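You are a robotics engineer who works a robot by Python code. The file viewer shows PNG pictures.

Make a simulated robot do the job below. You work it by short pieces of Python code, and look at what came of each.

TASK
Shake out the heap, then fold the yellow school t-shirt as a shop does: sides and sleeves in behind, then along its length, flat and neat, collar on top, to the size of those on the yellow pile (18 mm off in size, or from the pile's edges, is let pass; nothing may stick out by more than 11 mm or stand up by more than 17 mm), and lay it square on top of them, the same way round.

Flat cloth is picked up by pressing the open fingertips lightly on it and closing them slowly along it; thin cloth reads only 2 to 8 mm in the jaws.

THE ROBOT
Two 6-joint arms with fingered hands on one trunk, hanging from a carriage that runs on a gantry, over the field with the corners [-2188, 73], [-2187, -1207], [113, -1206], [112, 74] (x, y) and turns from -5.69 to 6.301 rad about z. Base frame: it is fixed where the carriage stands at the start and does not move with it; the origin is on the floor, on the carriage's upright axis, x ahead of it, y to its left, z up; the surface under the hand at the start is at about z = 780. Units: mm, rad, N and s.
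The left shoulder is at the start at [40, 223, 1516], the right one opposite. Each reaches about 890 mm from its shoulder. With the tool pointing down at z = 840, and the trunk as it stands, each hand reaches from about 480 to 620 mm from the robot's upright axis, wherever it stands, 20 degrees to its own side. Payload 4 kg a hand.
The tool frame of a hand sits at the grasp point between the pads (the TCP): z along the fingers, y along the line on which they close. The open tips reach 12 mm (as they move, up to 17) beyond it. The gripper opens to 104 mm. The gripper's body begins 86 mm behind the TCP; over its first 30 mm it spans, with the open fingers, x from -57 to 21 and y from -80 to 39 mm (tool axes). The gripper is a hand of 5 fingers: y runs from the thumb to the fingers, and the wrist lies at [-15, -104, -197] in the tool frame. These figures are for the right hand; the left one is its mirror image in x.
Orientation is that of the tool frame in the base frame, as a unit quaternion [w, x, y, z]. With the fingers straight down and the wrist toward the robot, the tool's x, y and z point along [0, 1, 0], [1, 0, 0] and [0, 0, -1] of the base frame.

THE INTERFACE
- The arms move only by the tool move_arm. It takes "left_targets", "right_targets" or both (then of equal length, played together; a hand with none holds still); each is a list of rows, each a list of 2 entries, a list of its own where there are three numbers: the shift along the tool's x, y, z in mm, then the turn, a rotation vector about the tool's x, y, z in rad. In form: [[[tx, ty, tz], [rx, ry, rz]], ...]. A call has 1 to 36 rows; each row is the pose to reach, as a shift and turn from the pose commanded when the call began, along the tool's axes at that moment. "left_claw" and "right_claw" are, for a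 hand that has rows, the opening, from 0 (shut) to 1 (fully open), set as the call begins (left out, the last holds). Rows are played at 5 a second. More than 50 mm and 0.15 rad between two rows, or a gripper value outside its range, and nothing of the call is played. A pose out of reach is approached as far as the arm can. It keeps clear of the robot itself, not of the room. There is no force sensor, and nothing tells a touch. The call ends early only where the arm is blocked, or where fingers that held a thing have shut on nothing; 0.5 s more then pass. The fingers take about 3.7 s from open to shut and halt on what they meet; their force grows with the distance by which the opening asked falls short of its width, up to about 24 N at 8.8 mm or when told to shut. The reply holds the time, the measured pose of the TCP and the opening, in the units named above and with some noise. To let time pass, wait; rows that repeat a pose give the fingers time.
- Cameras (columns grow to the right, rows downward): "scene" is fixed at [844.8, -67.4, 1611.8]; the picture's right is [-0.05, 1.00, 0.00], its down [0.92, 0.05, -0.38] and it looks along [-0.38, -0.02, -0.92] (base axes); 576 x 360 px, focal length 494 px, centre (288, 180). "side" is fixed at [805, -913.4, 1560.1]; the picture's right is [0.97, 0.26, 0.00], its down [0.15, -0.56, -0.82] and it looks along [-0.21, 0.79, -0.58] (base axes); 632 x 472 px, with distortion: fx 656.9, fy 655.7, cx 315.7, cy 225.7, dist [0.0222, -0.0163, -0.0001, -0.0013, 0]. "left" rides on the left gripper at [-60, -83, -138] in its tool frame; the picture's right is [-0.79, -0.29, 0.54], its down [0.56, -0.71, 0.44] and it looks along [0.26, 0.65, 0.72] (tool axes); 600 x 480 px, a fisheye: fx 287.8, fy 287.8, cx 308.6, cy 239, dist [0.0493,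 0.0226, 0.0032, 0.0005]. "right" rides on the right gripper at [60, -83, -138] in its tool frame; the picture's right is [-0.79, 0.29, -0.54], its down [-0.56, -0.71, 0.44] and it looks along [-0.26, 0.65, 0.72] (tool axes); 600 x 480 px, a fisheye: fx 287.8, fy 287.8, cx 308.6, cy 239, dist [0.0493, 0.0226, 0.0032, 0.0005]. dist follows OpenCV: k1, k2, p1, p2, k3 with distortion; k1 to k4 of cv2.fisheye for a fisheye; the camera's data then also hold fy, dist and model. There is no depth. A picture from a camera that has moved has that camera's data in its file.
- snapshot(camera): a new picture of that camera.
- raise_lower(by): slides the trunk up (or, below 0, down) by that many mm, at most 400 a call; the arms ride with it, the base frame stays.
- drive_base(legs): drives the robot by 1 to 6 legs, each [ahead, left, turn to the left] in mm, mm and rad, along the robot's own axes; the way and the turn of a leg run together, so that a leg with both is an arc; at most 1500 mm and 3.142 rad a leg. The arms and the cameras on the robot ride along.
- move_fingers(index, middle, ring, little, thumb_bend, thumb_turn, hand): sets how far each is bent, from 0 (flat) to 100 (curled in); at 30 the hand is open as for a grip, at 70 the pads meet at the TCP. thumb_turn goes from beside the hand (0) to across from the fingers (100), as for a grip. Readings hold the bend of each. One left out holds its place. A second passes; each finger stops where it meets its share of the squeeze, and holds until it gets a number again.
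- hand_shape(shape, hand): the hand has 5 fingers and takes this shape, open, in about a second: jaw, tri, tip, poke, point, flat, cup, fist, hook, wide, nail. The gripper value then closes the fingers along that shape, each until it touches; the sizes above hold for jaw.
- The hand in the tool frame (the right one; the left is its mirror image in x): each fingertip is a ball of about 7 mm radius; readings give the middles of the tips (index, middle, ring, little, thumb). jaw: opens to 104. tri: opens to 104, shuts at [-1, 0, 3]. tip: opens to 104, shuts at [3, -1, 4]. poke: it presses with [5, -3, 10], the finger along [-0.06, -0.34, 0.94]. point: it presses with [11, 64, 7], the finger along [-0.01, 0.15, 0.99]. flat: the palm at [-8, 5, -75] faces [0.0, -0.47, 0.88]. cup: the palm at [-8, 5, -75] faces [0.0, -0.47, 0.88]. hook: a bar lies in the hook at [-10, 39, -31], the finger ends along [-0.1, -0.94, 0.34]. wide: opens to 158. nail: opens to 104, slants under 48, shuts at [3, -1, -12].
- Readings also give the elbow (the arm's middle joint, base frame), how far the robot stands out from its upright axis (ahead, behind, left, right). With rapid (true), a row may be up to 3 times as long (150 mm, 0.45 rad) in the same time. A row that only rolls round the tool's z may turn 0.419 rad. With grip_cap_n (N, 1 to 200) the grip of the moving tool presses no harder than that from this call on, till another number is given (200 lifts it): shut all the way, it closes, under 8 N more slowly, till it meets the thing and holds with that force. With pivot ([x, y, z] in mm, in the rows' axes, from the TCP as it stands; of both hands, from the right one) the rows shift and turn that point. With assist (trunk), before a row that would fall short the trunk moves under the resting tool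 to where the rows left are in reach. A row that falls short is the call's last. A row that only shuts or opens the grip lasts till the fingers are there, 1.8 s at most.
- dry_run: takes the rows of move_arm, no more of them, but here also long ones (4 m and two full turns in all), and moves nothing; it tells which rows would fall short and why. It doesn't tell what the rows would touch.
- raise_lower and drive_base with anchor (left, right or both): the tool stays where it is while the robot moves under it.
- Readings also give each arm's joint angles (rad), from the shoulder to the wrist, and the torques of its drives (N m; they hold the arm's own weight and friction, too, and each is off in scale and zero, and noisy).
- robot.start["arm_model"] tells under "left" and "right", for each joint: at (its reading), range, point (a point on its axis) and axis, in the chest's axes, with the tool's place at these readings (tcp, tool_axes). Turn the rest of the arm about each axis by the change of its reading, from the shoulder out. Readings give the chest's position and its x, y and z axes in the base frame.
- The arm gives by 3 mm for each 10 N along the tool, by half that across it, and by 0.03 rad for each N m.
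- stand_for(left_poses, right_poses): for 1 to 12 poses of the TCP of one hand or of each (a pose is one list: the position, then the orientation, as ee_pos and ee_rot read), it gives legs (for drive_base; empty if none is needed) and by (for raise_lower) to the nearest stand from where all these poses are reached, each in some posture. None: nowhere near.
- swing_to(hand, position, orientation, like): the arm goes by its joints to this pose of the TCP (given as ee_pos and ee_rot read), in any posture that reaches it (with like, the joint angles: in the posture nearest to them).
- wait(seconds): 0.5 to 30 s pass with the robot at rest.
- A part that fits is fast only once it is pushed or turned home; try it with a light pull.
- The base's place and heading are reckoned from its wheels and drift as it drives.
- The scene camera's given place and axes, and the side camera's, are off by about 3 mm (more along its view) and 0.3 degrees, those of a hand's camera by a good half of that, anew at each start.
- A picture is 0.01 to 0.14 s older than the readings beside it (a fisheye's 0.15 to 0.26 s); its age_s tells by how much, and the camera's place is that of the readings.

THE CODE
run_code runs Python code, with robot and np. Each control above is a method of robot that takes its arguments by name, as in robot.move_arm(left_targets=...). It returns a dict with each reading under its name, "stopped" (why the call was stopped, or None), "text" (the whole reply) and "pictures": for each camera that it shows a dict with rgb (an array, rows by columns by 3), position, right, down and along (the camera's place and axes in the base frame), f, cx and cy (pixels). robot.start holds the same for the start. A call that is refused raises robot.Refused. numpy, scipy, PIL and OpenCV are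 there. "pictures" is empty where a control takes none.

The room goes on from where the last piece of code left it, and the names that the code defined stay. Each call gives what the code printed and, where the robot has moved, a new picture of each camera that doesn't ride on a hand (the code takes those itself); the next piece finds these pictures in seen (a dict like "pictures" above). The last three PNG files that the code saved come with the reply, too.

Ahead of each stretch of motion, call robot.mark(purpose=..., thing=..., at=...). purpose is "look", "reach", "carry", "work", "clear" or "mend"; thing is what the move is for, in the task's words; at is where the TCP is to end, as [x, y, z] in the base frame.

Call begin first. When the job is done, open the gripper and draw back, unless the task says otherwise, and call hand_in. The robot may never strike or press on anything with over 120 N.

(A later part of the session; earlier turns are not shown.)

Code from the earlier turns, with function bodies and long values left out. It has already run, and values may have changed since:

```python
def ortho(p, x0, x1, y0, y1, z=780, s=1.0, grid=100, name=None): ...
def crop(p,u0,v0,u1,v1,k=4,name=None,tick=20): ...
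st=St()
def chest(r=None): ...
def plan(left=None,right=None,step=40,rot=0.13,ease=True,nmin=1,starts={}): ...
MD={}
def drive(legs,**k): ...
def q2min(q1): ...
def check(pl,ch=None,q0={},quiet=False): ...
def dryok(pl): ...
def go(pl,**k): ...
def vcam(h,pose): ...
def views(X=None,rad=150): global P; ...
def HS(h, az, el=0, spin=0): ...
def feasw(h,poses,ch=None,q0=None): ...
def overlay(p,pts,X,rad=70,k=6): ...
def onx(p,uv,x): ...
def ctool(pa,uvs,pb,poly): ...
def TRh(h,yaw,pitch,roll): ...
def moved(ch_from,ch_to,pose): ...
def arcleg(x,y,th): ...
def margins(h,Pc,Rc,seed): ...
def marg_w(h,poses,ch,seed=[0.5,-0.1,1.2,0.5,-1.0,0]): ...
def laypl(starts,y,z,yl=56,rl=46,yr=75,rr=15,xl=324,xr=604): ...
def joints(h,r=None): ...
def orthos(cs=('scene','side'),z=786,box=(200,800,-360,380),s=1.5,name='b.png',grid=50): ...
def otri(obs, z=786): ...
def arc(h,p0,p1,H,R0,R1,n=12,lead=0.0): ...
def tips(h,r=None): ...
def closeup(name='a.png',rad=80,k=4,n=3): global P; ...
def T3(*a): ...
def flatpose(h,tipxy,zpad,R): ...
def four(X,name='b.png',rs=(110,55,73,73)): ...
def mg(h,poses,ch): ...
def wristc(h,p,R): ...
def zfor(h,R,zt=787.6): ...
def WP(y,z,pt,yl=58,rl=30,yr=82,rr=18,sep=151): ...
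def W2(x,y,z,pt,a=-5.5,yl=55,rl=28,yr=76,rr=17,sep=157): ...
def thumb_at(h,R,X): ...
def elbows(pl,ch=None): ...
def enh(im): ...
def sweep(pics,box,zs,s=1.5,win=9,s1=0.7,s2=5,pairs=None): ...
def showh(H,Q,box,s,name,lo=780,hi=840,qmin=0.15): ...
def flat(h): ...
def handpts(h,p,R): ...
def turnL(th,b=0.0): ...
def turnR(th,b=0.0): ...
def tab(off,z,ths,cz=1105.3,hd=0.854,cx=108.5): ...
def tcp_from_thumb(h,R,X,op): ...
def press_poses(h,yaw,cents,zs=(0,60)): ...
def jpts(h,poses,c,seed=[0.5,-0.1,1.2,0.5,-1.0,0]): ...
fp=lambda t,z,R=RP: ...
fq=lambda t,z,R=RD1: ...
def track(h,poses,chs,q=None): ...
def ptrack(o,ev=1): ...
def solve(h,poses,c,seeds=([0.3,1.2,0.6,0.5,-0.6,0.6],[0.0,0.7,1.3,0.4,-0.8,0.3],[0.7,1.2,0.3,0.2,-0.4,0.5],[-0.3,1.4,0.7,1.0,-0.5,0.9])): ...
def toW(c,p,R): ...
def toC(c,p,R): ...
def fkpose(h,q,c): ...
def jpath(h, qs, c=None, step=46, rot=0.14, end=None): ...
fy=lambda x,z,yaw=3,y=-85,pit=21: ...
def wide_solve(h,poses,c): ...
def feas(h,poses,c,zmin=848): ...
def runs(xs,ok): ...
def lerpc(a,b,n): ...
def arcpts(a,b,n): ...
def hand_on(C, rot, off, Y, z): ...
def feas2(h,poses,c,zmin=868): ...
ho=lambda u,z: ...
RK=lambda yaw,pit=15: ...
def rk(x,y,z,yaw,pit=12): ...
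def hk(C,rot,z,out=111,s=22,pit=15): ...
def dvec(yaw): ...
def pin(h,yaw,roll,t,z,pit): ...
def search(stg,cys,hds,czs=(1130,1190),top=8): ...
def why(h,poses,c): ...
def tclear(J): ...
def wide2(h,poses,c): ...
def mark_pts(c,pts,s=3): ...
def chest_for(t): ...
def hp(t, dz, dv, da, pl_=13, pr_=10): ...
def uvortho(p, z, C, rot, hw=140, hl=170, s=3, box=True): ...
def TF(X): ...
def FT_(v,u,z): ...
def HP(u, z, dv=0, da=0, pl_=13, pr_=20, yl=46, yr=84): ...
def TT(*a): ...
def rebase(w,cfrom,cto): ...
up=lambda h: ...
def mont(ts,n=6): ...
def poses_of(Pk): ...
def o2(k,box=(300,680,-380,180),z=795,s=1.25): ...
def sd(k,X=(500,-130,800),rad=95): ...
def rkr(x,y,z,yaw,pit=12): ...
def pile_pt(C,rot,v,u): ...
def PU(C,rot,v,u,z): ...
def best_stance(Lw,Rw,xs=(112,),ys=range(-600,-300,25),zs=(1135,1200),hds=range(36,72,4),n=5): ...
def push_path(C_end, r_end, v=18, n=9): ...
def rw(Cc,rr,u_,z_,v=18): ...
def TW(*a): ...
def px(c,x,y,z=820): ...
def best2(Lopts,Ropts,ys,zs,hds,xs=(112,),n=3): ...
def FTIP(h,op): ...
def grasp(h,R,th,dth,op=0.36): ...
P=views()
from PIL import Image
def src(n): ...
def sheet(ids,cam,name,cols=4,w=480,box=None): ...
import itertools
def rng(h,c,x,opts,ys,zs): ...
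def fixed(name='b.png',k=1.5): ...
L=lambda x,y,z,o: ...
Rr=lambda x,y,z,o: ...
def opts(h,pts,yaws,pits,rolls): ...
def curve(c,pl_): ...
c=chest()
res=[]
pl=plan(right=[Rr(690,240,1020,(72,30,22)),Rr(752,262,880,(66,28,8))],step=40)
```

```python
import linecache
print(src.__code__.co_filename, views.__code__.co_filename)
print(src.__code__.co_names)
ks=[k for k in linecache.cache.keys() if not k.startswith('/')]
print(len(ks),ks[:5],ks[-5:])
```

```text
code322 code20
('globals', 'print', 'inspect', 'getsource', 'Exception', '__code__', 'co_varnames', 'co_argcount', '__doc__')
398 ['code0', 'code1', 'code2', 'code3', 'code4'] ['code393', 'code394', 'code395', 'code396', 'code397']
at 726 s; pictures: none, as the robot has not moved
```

```python
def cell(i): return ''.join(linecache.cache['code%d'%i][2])
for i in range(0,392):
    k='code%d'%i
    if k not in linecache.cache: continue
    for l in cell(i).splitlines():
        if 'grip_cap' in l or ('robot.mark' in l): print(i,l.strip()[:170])
```

```text
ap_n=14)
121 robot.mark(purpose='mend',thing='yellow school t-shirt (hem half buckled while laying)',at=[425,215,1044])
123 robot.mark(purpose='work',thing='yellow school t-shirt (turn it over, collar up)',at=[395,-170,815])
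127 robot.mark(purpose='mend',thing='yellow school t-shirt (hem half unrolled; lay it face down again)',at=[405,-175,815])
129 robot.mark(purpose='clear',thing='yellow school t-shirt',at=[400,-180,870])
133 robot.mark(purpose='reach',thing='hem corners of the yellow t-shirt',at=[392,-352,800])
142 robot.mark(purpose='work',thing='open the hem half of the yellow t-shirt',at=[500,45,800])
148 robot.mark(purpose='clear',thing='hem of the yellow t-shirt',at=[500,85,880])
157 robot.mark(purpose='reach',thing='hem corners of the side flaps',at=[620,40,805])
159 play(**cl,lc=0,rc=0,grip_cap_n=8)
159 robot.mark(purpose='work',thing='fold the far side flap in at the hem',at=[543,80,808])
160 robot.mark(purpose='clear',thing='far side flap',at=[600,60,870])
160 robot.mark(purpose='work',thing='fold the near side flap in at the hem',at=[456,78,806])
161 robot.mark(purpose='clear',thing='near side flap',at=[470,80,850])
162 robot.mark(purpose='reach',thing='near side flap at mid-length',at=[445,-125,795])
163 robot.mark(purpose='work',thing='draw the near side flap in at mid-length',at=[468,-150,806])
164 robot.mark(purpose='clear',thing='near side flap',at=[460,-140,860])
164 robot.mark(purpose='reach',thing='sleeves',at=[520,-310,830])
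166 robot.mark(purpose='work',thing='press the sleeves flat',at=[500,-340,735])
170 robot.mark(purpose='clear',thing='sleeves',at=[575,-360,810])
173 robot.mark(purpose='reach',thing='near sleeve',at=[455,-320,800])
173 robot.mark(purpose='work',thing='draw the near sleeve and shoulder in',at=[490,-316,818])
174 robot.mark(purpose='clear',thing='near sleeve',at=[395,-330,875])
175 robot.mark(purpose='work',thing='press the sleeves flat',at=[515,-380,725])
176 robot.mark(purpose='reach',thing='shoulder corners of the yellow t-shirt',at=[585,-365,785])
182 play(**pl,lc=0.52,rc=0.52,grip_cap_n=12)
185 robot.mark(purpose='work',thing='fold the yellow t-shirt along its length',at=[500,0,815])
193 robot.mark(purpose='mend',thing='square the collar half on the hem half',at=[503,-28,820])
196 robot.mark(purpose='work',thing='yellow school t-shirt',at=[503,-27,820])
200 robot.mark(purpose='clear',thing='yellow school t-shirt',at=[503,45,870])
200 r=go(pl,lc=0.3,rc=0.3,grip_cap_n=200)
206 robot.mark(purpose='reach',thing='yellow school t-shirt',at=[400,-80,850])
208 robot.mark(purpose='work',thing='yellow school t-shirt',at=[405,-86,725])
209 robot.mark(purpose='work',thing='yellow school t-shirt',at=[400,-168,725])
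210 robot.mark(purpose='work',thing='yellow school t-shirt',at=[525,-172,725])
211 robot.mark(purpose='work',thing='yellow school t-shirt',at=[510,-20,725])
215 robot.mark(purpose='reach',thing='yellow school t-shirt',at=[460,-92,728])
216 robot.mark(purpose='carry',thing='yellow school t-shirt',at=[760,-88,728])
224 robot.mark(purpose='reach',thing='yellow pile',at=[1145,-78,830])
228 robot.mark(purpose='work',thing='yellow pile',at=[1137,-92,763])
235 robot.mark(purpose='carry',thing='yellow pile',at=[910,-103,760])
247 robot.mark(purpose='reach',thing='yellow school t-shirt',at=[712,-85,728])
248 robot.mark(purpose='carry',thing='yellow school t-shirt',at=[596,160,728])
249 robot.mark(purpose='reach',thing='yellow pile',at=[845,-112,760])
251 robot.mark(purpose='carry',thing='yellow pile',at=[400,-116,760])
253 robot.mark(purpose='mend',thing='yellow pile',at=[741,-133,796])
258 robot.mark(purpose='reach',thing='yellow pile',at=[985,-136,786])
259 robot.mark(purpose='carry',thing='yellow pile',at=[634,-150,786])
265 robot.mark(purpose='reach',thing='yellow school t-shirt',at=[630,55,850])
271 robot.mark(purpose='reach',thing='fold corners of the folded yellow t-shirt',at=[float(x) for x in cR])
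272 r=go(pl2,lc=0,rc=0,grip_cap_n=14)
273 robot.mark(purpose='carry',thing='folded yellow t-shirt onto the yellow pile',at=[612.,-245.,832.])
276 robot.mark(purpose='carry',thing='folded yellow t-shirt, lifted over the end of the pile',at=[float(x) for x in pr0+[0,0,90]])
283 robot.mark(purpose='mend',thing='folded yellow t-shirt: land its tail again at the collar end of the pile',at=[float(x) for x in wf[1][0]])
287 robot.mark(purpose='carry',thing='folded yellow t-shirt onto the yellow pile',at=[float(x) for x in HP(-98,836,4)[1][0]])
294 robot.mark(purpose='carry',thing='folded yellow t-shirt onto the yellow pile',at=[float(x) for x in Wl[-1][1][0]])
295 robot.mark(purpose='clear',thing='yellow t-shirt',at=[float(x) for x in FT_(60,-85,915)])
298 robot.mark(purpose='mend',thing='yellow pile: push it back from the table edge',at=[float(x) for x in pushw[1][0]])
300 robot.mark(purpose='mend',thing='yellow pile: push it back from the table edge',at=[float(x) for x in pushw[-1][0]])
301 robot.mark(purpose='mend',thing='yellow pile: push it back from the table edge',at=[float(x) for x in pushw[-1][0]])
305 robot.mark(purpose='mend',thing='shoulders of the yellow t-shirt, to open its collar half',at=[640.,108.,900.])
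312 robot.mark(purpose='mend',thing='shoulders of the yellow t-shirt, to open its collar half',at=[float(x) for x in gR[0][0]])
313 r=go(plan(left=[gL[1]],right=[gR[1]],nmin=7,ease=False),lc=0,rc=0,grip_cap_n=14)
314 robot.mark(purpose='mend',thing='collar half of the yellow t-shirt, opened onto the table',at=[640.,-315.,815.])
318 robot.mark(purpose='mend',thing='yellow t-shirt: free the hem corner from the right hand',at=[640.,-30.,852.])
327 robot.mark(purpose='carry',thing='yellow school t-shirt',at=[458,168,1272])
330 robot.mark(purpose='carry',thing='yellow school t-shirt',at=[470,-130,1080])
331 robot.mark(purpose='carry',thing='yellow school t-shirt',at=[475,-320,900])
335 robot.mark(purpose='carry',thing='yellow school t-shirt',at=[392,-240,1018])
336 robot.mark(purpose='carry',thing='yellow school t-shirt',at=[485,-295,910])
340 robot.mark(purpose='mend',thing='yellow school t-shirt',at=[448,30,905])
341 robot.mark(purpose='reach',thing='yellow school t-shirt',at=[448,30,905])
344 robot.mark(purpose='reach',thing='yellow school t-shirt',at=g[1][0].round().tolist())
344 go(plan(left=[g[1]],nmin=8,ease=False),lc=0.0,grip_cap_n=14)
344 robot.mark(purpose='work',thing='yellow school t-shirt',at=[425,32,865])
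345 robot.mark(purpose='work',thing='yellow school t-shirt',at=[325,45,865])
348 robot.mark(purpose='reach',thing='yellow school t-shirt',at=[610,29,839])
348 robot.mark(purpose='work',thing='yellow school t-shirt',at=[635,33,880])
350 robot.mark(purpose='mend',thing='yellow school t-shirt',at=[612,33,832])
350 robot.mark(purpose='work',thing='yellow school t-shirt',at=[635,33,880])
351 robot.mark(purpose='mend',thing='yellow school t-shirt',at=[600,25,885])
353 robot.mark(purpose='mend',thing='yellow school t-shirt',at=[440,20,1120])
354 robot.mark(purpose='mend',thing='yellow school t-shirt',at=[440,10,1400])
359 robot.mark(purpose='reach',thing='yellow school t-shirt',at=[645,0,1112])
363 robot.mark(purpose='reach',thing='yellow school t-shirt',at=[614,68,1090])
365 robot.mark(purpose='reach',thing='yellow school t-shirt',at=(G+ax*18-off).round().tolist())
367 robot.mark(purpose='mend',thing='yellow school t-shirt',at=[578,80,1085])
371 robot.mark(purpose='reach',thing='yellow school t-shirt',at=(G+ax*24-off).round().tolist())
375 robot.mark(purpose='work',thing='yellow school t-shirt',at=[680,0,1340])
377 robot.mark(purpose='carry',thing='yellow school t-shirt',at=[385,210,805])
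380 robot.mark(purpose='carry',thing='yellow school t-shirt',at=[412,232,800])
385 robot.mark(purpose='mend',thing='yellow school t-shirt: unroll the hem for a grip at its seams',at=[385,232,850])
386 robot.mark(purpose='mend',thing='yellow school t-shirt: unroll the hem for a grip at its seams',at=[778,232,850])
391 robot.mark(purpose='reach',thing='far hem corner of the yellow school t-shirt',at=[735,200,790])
at 726 s; pictures: none, as the robot has not moved
```

```python
for i in range(83,97):
    p=globals().get('P%d'%i)
    if p is not None:
        try: print(i,poses_of(p))
        except Exception as e: print(i,'ERR',e)
sheet(range(84,96),'side','a.png'); sheet(range(84,96),'scene','b.png'); sheet(range(84,92),'left','c.png')
```

```text
83 {'left': (array([468., -30., 947.]), array([ 52., -22.,  65.])), 'right': (array([638., -24., 941.]), array([ 50., -18.,  43.]))}
84 {'left': (array([ 468.,  -30., 1302.]), array([ 52., -22.,  65.])), 'right': (array([ 638.,  -25., 1296.]), array([ 50., -18.,  43.]))}
85 {'left': (array([ 456.,  168., 1277.]), array([ 52., -22.,  65.])), 'right': (array([ 625.,  174., 1271.]), array([ 50., -18.,  43.]))}
86 {'left': (array([ 459.,   22., 1247.]), array([ 52., -22.,  65.])), 'right': (array([ 628.,   28., 1241.]), array([ 50., -18.,  43.]))}
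87 {'left': (array([ 469., -128., 1078.]), array([ 52., -22.,  65.])), 'right': (array([ 638., -121., 1071.]), array([ 50., -18.,  43.]))}
88 {'left': (array([ 471., -307.,  908.]), array([ 52., -22.,  65.])), 'right': (array([ 639., -301.,  901.]), array([ 50., -18.,  43.]))}
89 {'left': (array([ 391., -240., 1018.]), array([ 52., -18.,  62.])), 'right': (array([ 559., -235., 1013.]), array([ 52., -14.,  41.]))}
90 {'left': (array([ 486., -297.,  911.]), array([50., -8., 57.])), 'right': (array([ 654., -291.,  907.]), array([57., -4., 35.]))}
91 {'left': (array([449.,  28., 905.]), array([20.,  8., 26.])), 'right': (array([673.,   1., 944.]), array([78., 20., 12.]))}
92 {'left': (array([425.,  30., 866.]), array([12., 16., 21.])), 'right': (array([674.,   0., 944.]), array([78., 20., 12.]))}
93 {'left': (array([325.,  43., 866.]), array([12., 16., 21.])), 'right': (array([674.,   0., 944.]), array([78., 20., 12.]))}
94 {'left': (array([325.,  43., 866.]), array([12., 16., 21.])), 'right': (array([634.,  34., 880.]), array([66.,  3.,  9.]))}
95 {'left': (array([325.,  43., 866.]), array([12., 16., 21.])), 'right': (array([599.,  25., 889.]), array([66.,  3.,  9.]))}
96 {'left': (array([ 440.,   18., 1121.]), array([12., 28., 32.])), 'right': (array([690., -91., 959.]), array([85., 25., 25.]))}
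at 726 s; pictures: a.png, b.png, c.png
```

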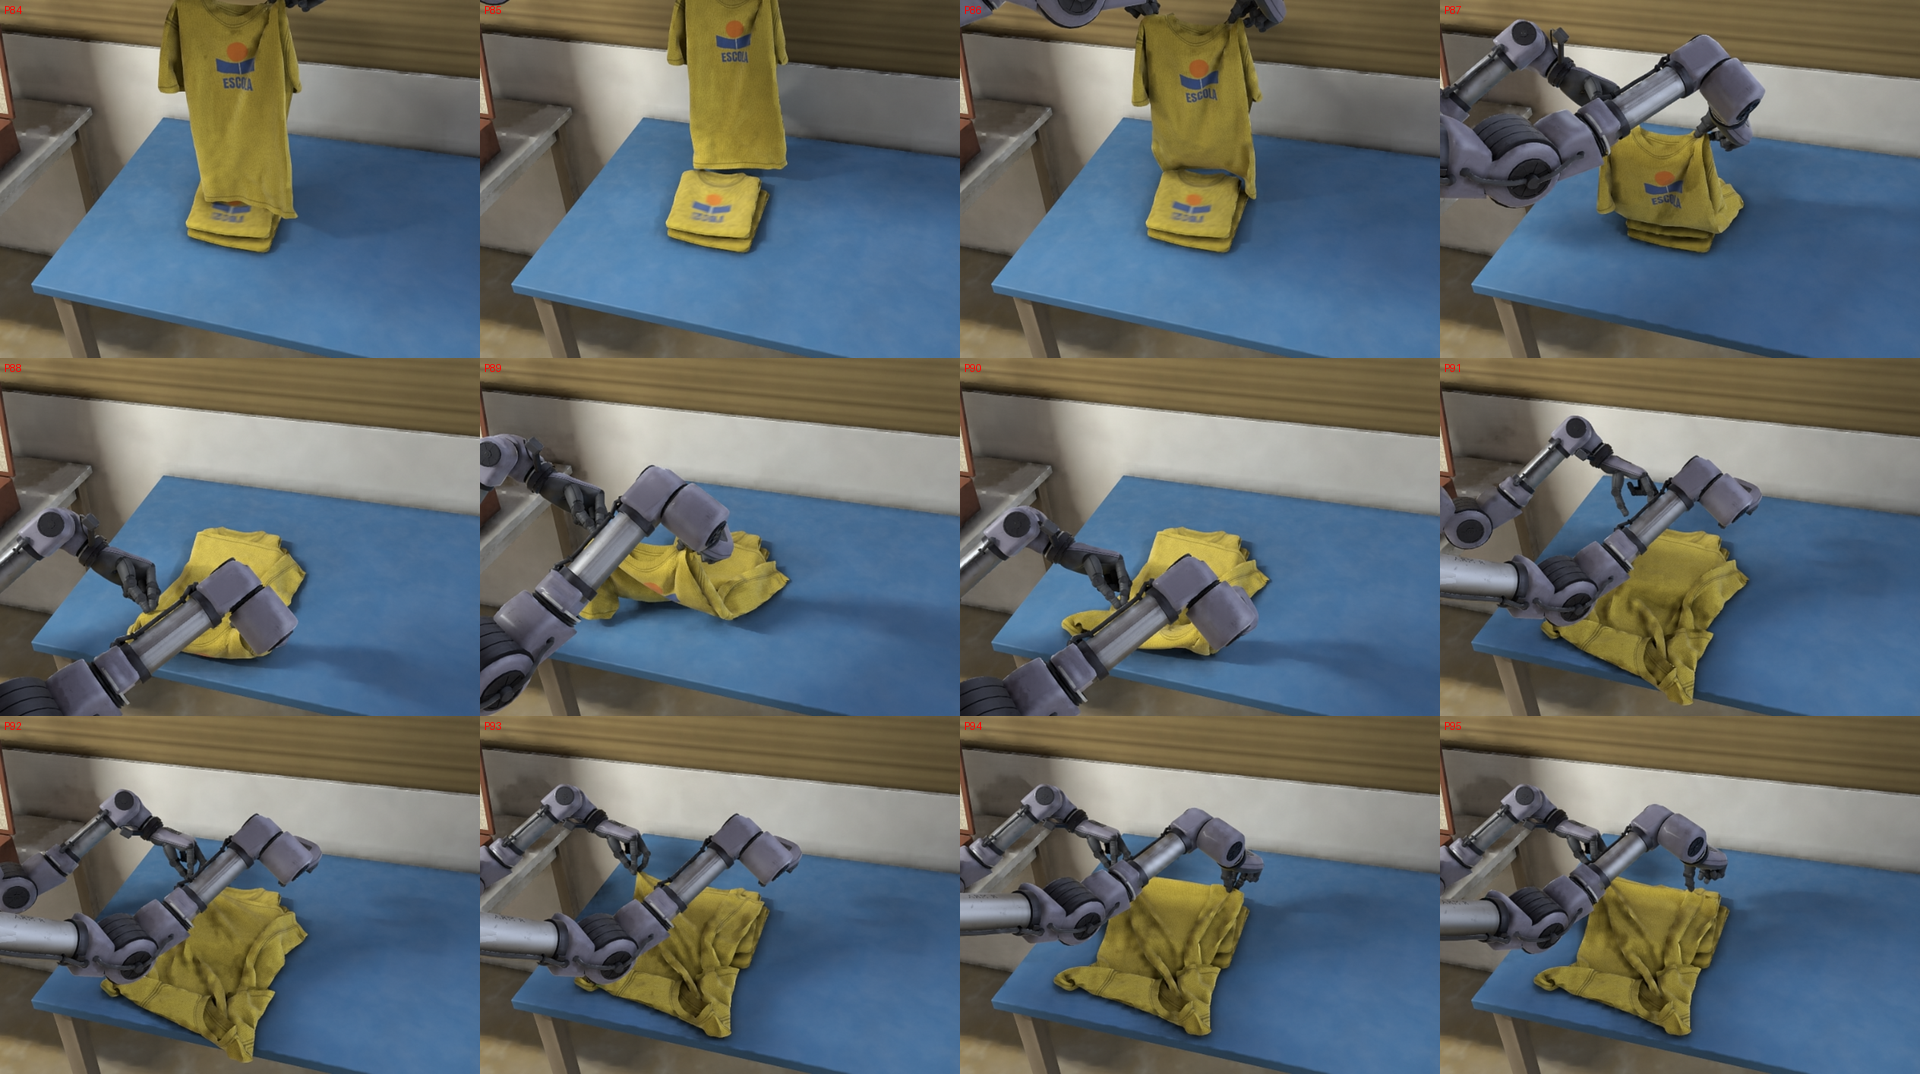

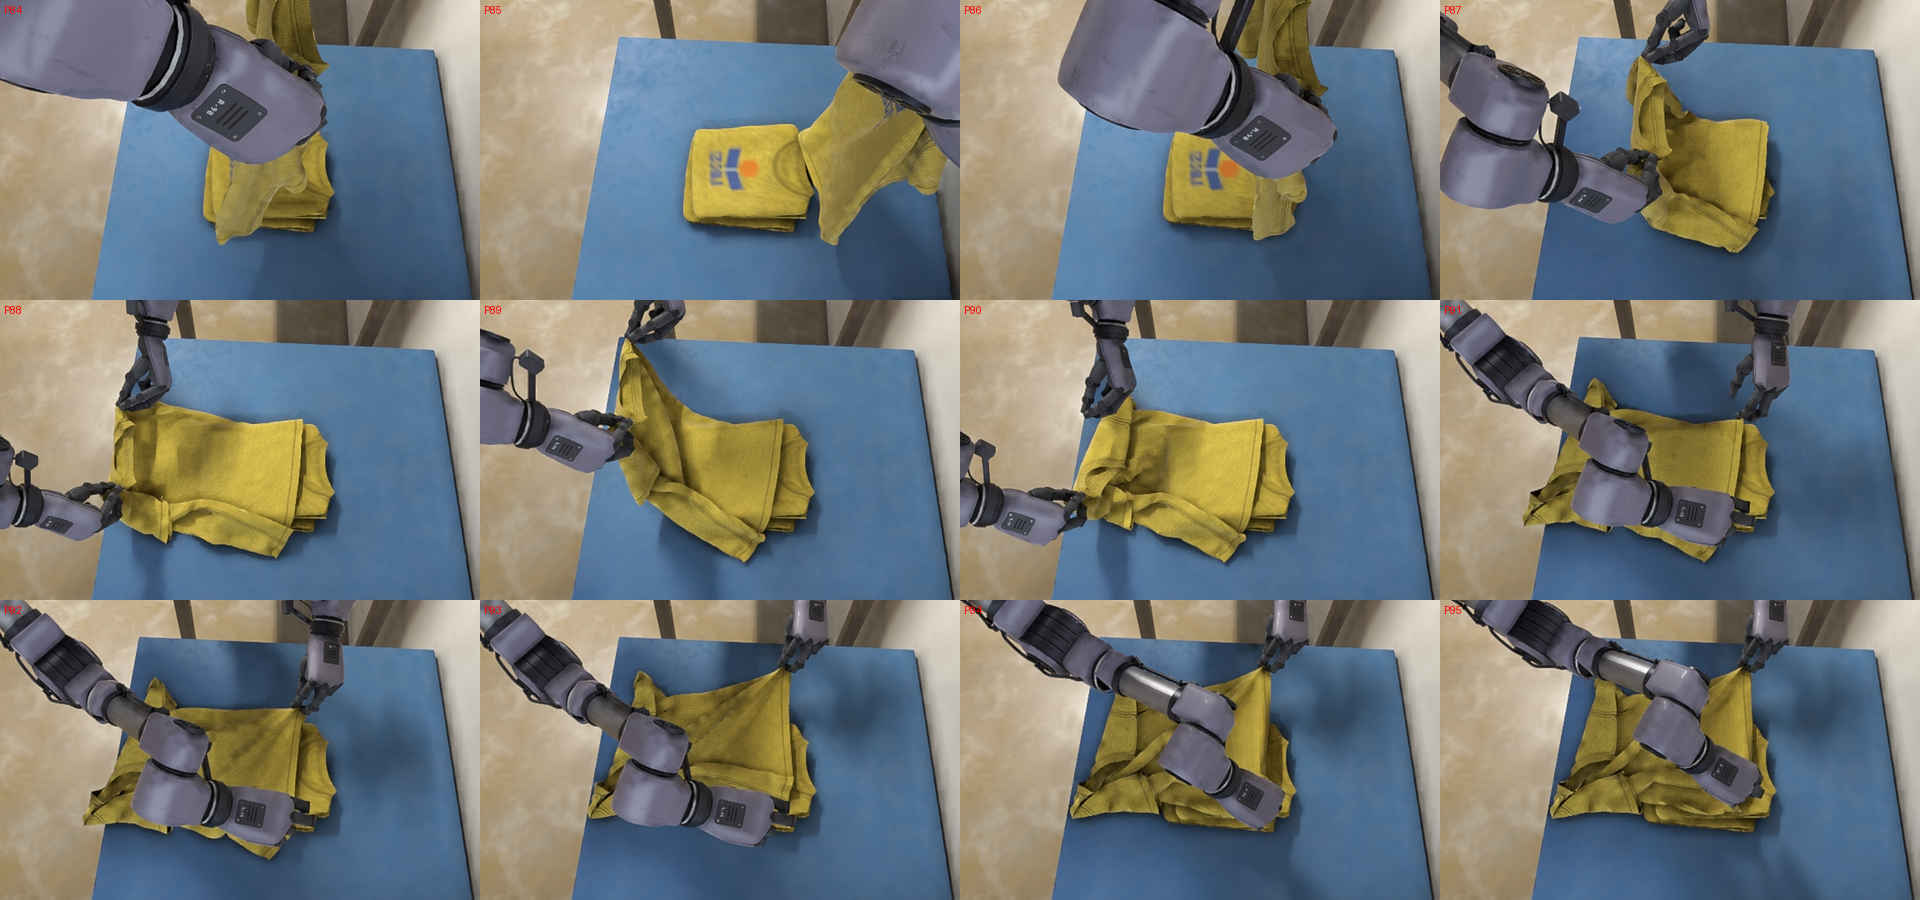

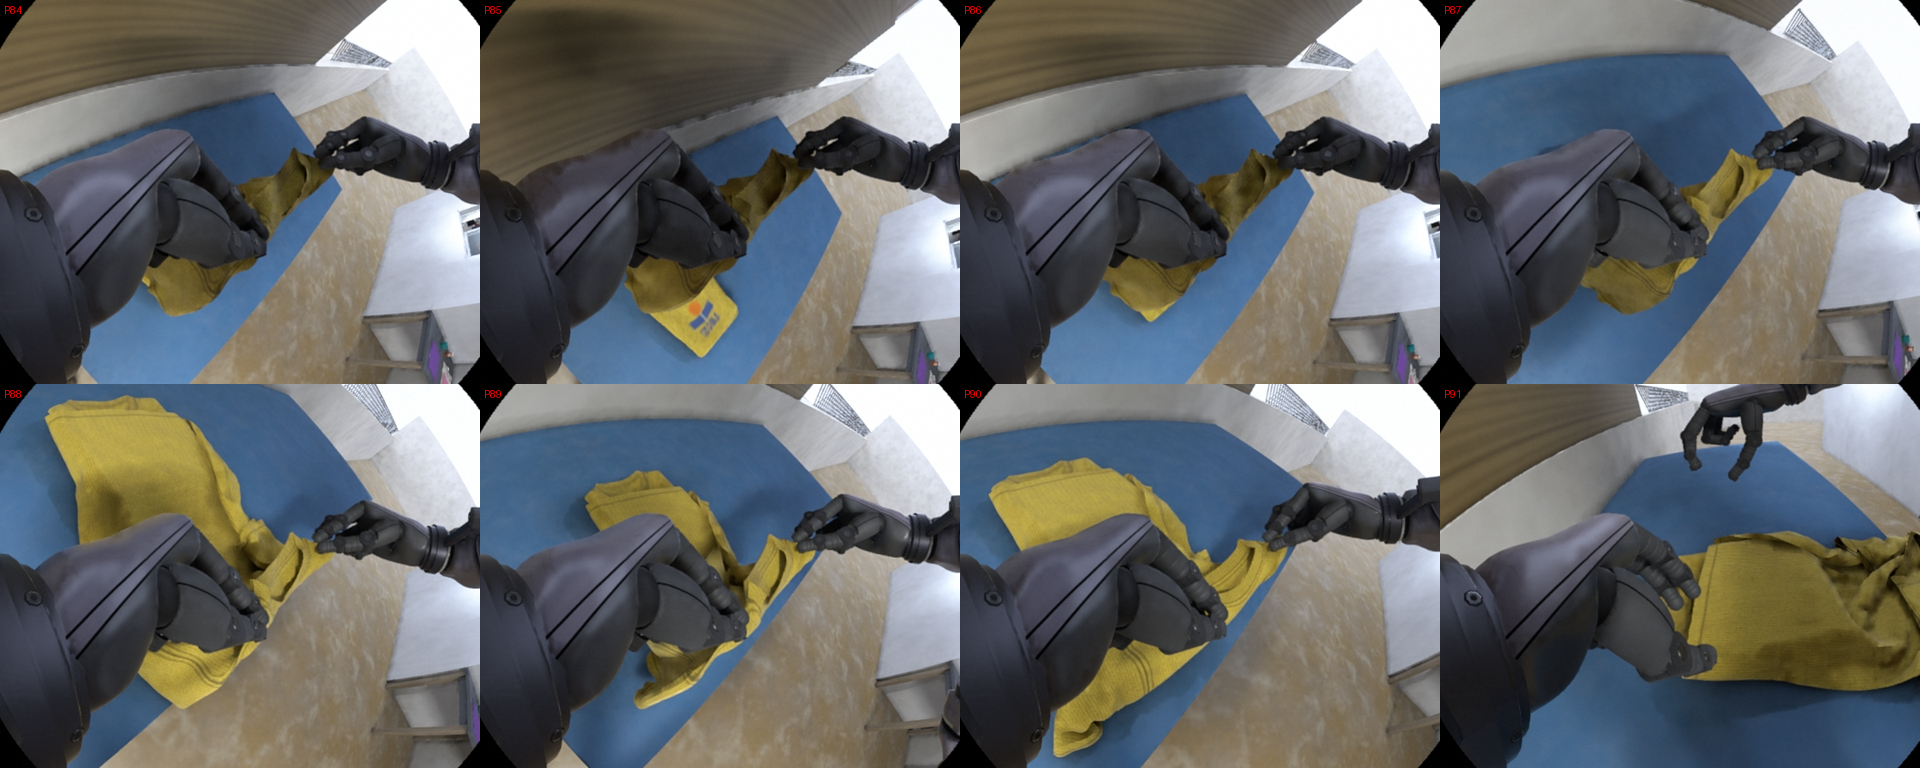

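```python
Lo=opts('left',[(372,-95,791),(358,-110,790),(365,-100,880)],(25,35,45,55),(3,8),(14,22,30))
Ro=opts('right',[(696,-5,791),(695,-25,790),(705,-20,880)],(70,78,86),(3,8),(8,14,20))
r_=best2(Lo,Ro,(-640,-600,-560,-520,-480),(1130,1160,1190,1220),(42,48,54),n=10)
```

```text
(0.01, 112, -480, 1190, 42, (25, 8, 30), 0.2, (70, 8, 8), 0.01)
(-0.07, 112, -520, 1160, 48, (25, 3, 30), -0.07, (70, 8, 8), 0.11)
(-0.2, 112, -560, 1130, 54, (25, 3, 30), -0.2, (70, 8, 8), 0.1)
(-0.22, 112, -480, 1160, 42, (25, 3, 30), -0.22, (70, 8, 8), 0.17)
(-0.25, 112, -480, 1220, 48, (25, 8, 30), -0.25, (70, 8, 8), 0.28)
(-0.26, 112, -520, 1220, 54, (25, 8, 30), -0.26, (70, 8, 8), 0.19)
(-0.3, 112, -520, 1190, 54, (25, 8, 30), -0.3, (70, 8, 8), 0.34)
(-0.31, 112, -480, 1190, 48, (25, 8, 30), -0.31, (70, 8, 14), 0.31)
(-0.31, 112, -520, 1130, 54, (25, 8, 30), -0.31, (70, 8, 20), 0.41)
(-0.31, 112, -520, 1160, 54, (25, 8, 30), -0.31, (70, 8, 14), 0.38)
at 726 s; pictures: none, as the robot has not moved
```

```python
Lo=opts('left',[(372,-95,791),(358,-105,790),(365,-100,850)],(-5,10,25,40,55),(-5,3,10),(22,30,40))
Ro=opts('right',[(696,-5,791),(695,-25,790),(705,-20,850)],(55,65,75,85),(3,10),(8,14,20))
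r_=best2(Lo,Ro,(-680,-640,-600,-560,-520,-480),(1100,1140,1180),(36,44,52),n=12)
```

```text
(0.29, 112, -520, 1180, 52, (10, 10, 40), 0.29, (65, 10, 14), 0.33)
(0.24, 112, -480, 1180, 44, (-5, 10, 40), 0.24, (65, 10, 20), 0.26)
(0.19, 112, -480, 1180, 52, (10, 10, 40), 0.19, (75, 10, 20), 0.44)
(0.14, 112, -560, 1140, 52, (10, 3, 40), 0.14, (55, 10, 14), 0.22)
(0.09, 112, -520, 1140, 52, (-5, 10, 40), 0.09, (65, 10, 20), 0.36)
(0.01, 112, -520, 1140, 44, (-5, 3, 40), 0.01, (55, 10, 20), 0.18)
(-0.07, 112, -480, 1140, 52, (-5, 10, 40), -0.07, (75, 10, 20), 0.44)
(-0.08, 112, -480, 1140, 36, (-5, 10, 40), -0.08, (55, 10, 20), 0.08)
(-0.13, 112, -560, 1100, 52, (-5, 10, 40), -0.13, (55, 10, 20), 0.28)
(-0.21, 112, -480, 1140, 44, (-5, 3, 40), -0.21, (75, 10, 14), 0.26)
(-0.43, 112, -520, 1100, 52, (-5, 10, 40), -0.43, (85, 10, 8), 0.36)
(-0.54, 112, -520, 1100, 44, (-5, 3, 40), -0.54, (65, 10, 14), 0.18)
at 726 s; pictures: none, as the robot has not moved
```

```python
def terms(h,pose,c):
    m,Q,J=feas2(h,[pose],c); q=Q[0]; M=MD[h]
    return 'm %.2f lim %.2f body %.2f q %s elb %s wr %s'%(m[0],np.minimum(q-M['lo'],M['hi']-q).min(),q[1]-q2min(q[0]),q.round(2),J[0,2].round().astype(int),J[0,4].round().astype(int))
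for c in [(112,-520,1180,np.radians(52)),(112,-560,1200,np.radians(52)),(112,-600,1200,np.radians(55)),(112,-560,1240,np.radians(55))]:
    for o in [(10,10,40),(30,8,30),(45,3,35),(55,0,46)]:
        print(c[1:3],o,terms('left',L(365,-100,791,o),c))
Lo=opts('left',[(372,-95,791),(358,-105,790),(365,-100,850)],(10,25,40,55),(3,10),(22,30,40))
r_=best2(Lo,Ro,(-600,-560,-520,-480),(1200,1230,1260,1290),(46,52,58,64),n=12)
```

```text
(-520, 1180) (10, 10, 40) m 0.38 lim 0.38 body 0.17 q [ 0.3  -0.03  1.7   0.99 -1.62 -0.28] elb [  47 -255  860] wr [216  14 912]
(-520, 1180) (30, 8, 30) m -0.15 lim 0.16 body -0.05 q [ 0.13 -0.24  1.96  0.47 -1.49 -0.17] elb [  70 -345  852] wr [200 -66 938]
(-520, 1180) (45, 3, 35) m -0.39 lim 0.08 body -0.13 q [ 0.07 -0.32  2.    0.3  -1.42  0.04] elb [  80 -375  857] wr [197 -91 938]
(-520, 1180) (55, 0, 46) m -0.28 lim 0.12 body -0.09 q [ 0.01 -0.28  2.02  0.39 -1.3   0.26] elb [  57 -385  850] wr [180 -98 917]
(-560, 1200) (10, 10, 40) m 0.44 lim 0.44 body 0.26 q [ 0.38  0.04  1.51  1.05 -1.57 -0.37] elb [  47 -259  893] wr [216  14 912]
(-560, 1200) (30, 8, 30) m 0.20 lim 0.28 body 0.07 q [ 0.19 -0.12  1.82  0.58 -1.4  -0.17] elb [  53 -342  871] wr [200 -66 938]
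(-560, 1200) (45, 3, 35) m 0.01 lim 0.21 body 0.00 q [ 0.14 -0.19  1.87  0.42 -1.34  0.08] elb [  59 -370  869] wr [197 -91 938]
(-560, 1200) (55, 0, 46) m 0.11 lim 0.25 body 0.04 q [ 0.08 -0.15  1.88  0.49 -1.22  0.3 ] elb [  38 -379  863] wr [180 -98 917]
(-600, 1200) (10, 10, 40) m 0.43 lim 0.43 body 0.30 q [ 0.54  0.03  1.27  1.05 -1.57 -0.47] elb [  61 -268  920] wr [216  14 912]
(-600, 1200) (30, 8, 30) m 0.30 lim 0.30 body 0.10 q [ 0.32 -0.1   1.65  0.63 -1.39 -0.21] elb [  59 -349  884] wr [200 -66 938]
(-600, 1200) (45, 3, 35) m 0.11 lim 0.25 body 0.04 q [ 0.26 -0.16  1.71  0.47 -1.32  0.05] elb [  63 -374  879] wr [197 -91 938]
(-600, 1200) (55, 0, 46) m 0.20 lim 0.28 body 0.07 q [ 0.2  -0.12  1.74  0.55 -1.21  0.26] elb [  44 -384  872] wr [180 -98 917]
(-560, 1240) (10, 10, 40) m 0.38 lim 0.38 body 0.21 q [ 0.43 -0.02  1.32  1.01 -1.53 -0.52] elb [  57 -264  940] wr [216  14 912]
(-560, 1240) (30, 8, 30) m 0.06 lim 0.23 body 0.02 q [ 0.21 -0.17  1.67  0.58 -1.32 -0.29] elb [  57 -351  914] wr [200 -66 938]
(-560, 1240) (45, 3, 35) m -0.11 lim 0.18 body -0.04 q [ 0.15 -0.23  1.72  0.43 -1.24 -0.03] elb [  61 -378  913] wr [197 -91 938]
(-560, 1240) (55, 0, 46) m -0.01 lim 0.21 body -0.00 q [ 0.1  -0.19  1.74  0.52 -1.14  0.18] elb [  42 -386  907] wr [180 -98 917]
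(0.32, 112, -520, 1200, 52, (10, 10, 40), 0.32, (55, 10, 20), 0.32)
(0.28, 112, -560, 1200, 58, (10, 10, 40), 0.3, (55, 10, 14), 0.28)
(0.27, 112, -480, 1200, 46, (10, 10, 40), 0.39, (65, 10, 20), 0.27)
(0.27, 112, -480, 1290, 52, (10, 10, 40), 0.27, (55, 10, 8), 0.27)
(0.26, 112, -480, 1230, 46, (10, 10, 40), 0.41, (55, 10, 20), 0.26)
(0.25, 112, -480, 1260, 52, (10, 10, 40), 0.25, (55, 10, 20), 0.36)
(0.23, 112, -520, 1230, 52, (10, 10, 40), 0.37, (55, 10, 14), 0.23)
(0.23, 112, -480, 1230, 52, (10, 10, 40), 0.23, (65, 10, 20), 0.41)
(0.2, 112, -480, 1200, 52, (10, 10, 40), 0.2, (85, 10, 8), 0.41)
(0.2, 112, -560, 1260, 64, (10, 10, 40), 0.2, (55, 10, 14), 0.23)
(0.18, 112, -520, 1260, 58, (10, 10, 40), 0.18, (55, 10, 14), 0.36)
(0.18, 112, -560, 1230, 64, (10, 10, 40), 0.18, (55, 10, 14), 0.42)
at 726 s; pictures: none, as the robot has not moved
```

```python
Lo=opts('left',[(378,-78,793),(358,-82,791),(365,-80,850)],(12,18,24),(6,10),(30,34))
Ro=opts('right',[(698,-2,792),(695,-20,790),(705,-20,850)],(66,72),(6,10),(10,14,18))
r_=best2(Lo,Ro,(-560,-540,-520,-500,-480),(1180,1200,1220),(46,50,54,58),n=8)
```

```text
(0.32, 112, -500, 1200, 50, (12, 10, 34), 0.35, (66, 10, 14), 0.32)
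(0.3, 112, -500, 1180, 50, (12, 10, 34), 0.3, (66, 10, 18), 0.34)
(0.3, 112, -520, 1200, 54, (12, 10, 34), 0.3, (66, 10, 10), 0.34)
(0.29, 112, -480, 1220, 50, (12, 10, 34), 0.29, (66, 10, 18), 0.36)
(0.28, 112, -520, 1180, 54, (12, 10, 34), 0.28, (66, 10, 18), 0.38)
(0.27, 112, -480, 1200, 46, (12, 10, 34), 0.4, (66, 10, 14), 0.27)
(0.27, 112, -480, 1200, 50, (12, 10, 34), 0.27, (66, 10, 18), 0.36)
(0.26, 112, -500, 1220, 50, (12, 10, 34), 0.35, (66, 10, 10), 0.26)
at 726 s; pictures: none, as the robot has not moved
```

```python
robot.mark(purpose='mend',thing='sleeves of the yellow school t-shirt, to hang it out again',at=[700,0,868])
c0=chest(); S1=(112,-505,c0[2],c0[3])
OL=(14,9,33); OR=(66,9,14)
wl=rebase(L(372,-78,862,OL),S1,c0); wr=rebase(Rr(704,0,872,OR),S1,c0)
go(plan(left=[wl],right=[wr],step=25,rot=0.1),lc=0.55,rc=0.52)
drive([arcleg(112,-505,c0[3])])
views(); P115=P
Image.fromarray(np.hstack([ortho(P['left'],310,490,-180,40,z=795,s=4.5,grid=20),ortho(P['right'],620,800,-100,120,z=792,s=4.5,grid=20)])).save('b.png')
Image.fromarray(np.hstack([ortho(P['scene'],310,490,-180,40,z=795,s=2.5,grid=20),ortho(P['side'],310,490,-180,40,z=795,s=2.5,grid=20),ortho(P['scene'],620,800,-100,120,z=792,s=2.5,grid=20),ortho(P['side'],620,800,-100,120,z=792,s=2.5,grid=20)])).save('c.png')
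```

```text
left n 5 maxerr 0.0  body 0.15@4 lim 0.32 |q5| 1.55 dq 0.04 elb y<14 z>872 wr y<268 z>1001 end [ 0.3  -0.05  1.94  0.82 -1.69 -0.12]
right n 5 maxerr 0.0  body 0.30@4 lim 0.30 |q5| 0.70 dq 0.11 elb y<-137 z>1023 wr y<83 z>1008 end [ 0.98 -0.1   0.81  0.35 -1.05 -0.21]
t 727.1 stopped None chest [ 111.4   -275.2   1191.1      0.868]
  left [370.7 151.4 861.4] err [-0.6 -0.3 -0.6] rot err 0.002 w 55.5 q [ 0.29 -0.05  0.    1.94  0.82 -1.69 -0.12] elb [64.0, -14.0, 871.0]
  right [703.1 228.9 872.1] err [-0.2 -0.8  0.1] rot err 0.005 w 54.3 q [ 0.98 -0.1   0.    0.82  0.34 -1.06 -0.21] elb [475.9, -137.0, 1026.0]
t 729.3 stopped None chest [ 110.4   -503.3   1191.1      0.869]
  left [369.6 -76.  861.3] err [0. 0. 0.] rot err 0.000 w 55.5 q [ 0.3  -0.05  0.    1.94  0.82 -1.69 -0.12] elb [63.0, -242.0, 871.0]
  right [701.9   2.2 872.3] err [0. 0. 0.] rot err 0.000 w 54.3 q [ 0.98 -0.1   0.    0.81  0.34 -1.06 -0.21] elb [475.0, -364.0, 1027.0]
at 729 s; pictures: scene, side, a.png, b.png, c.png
```

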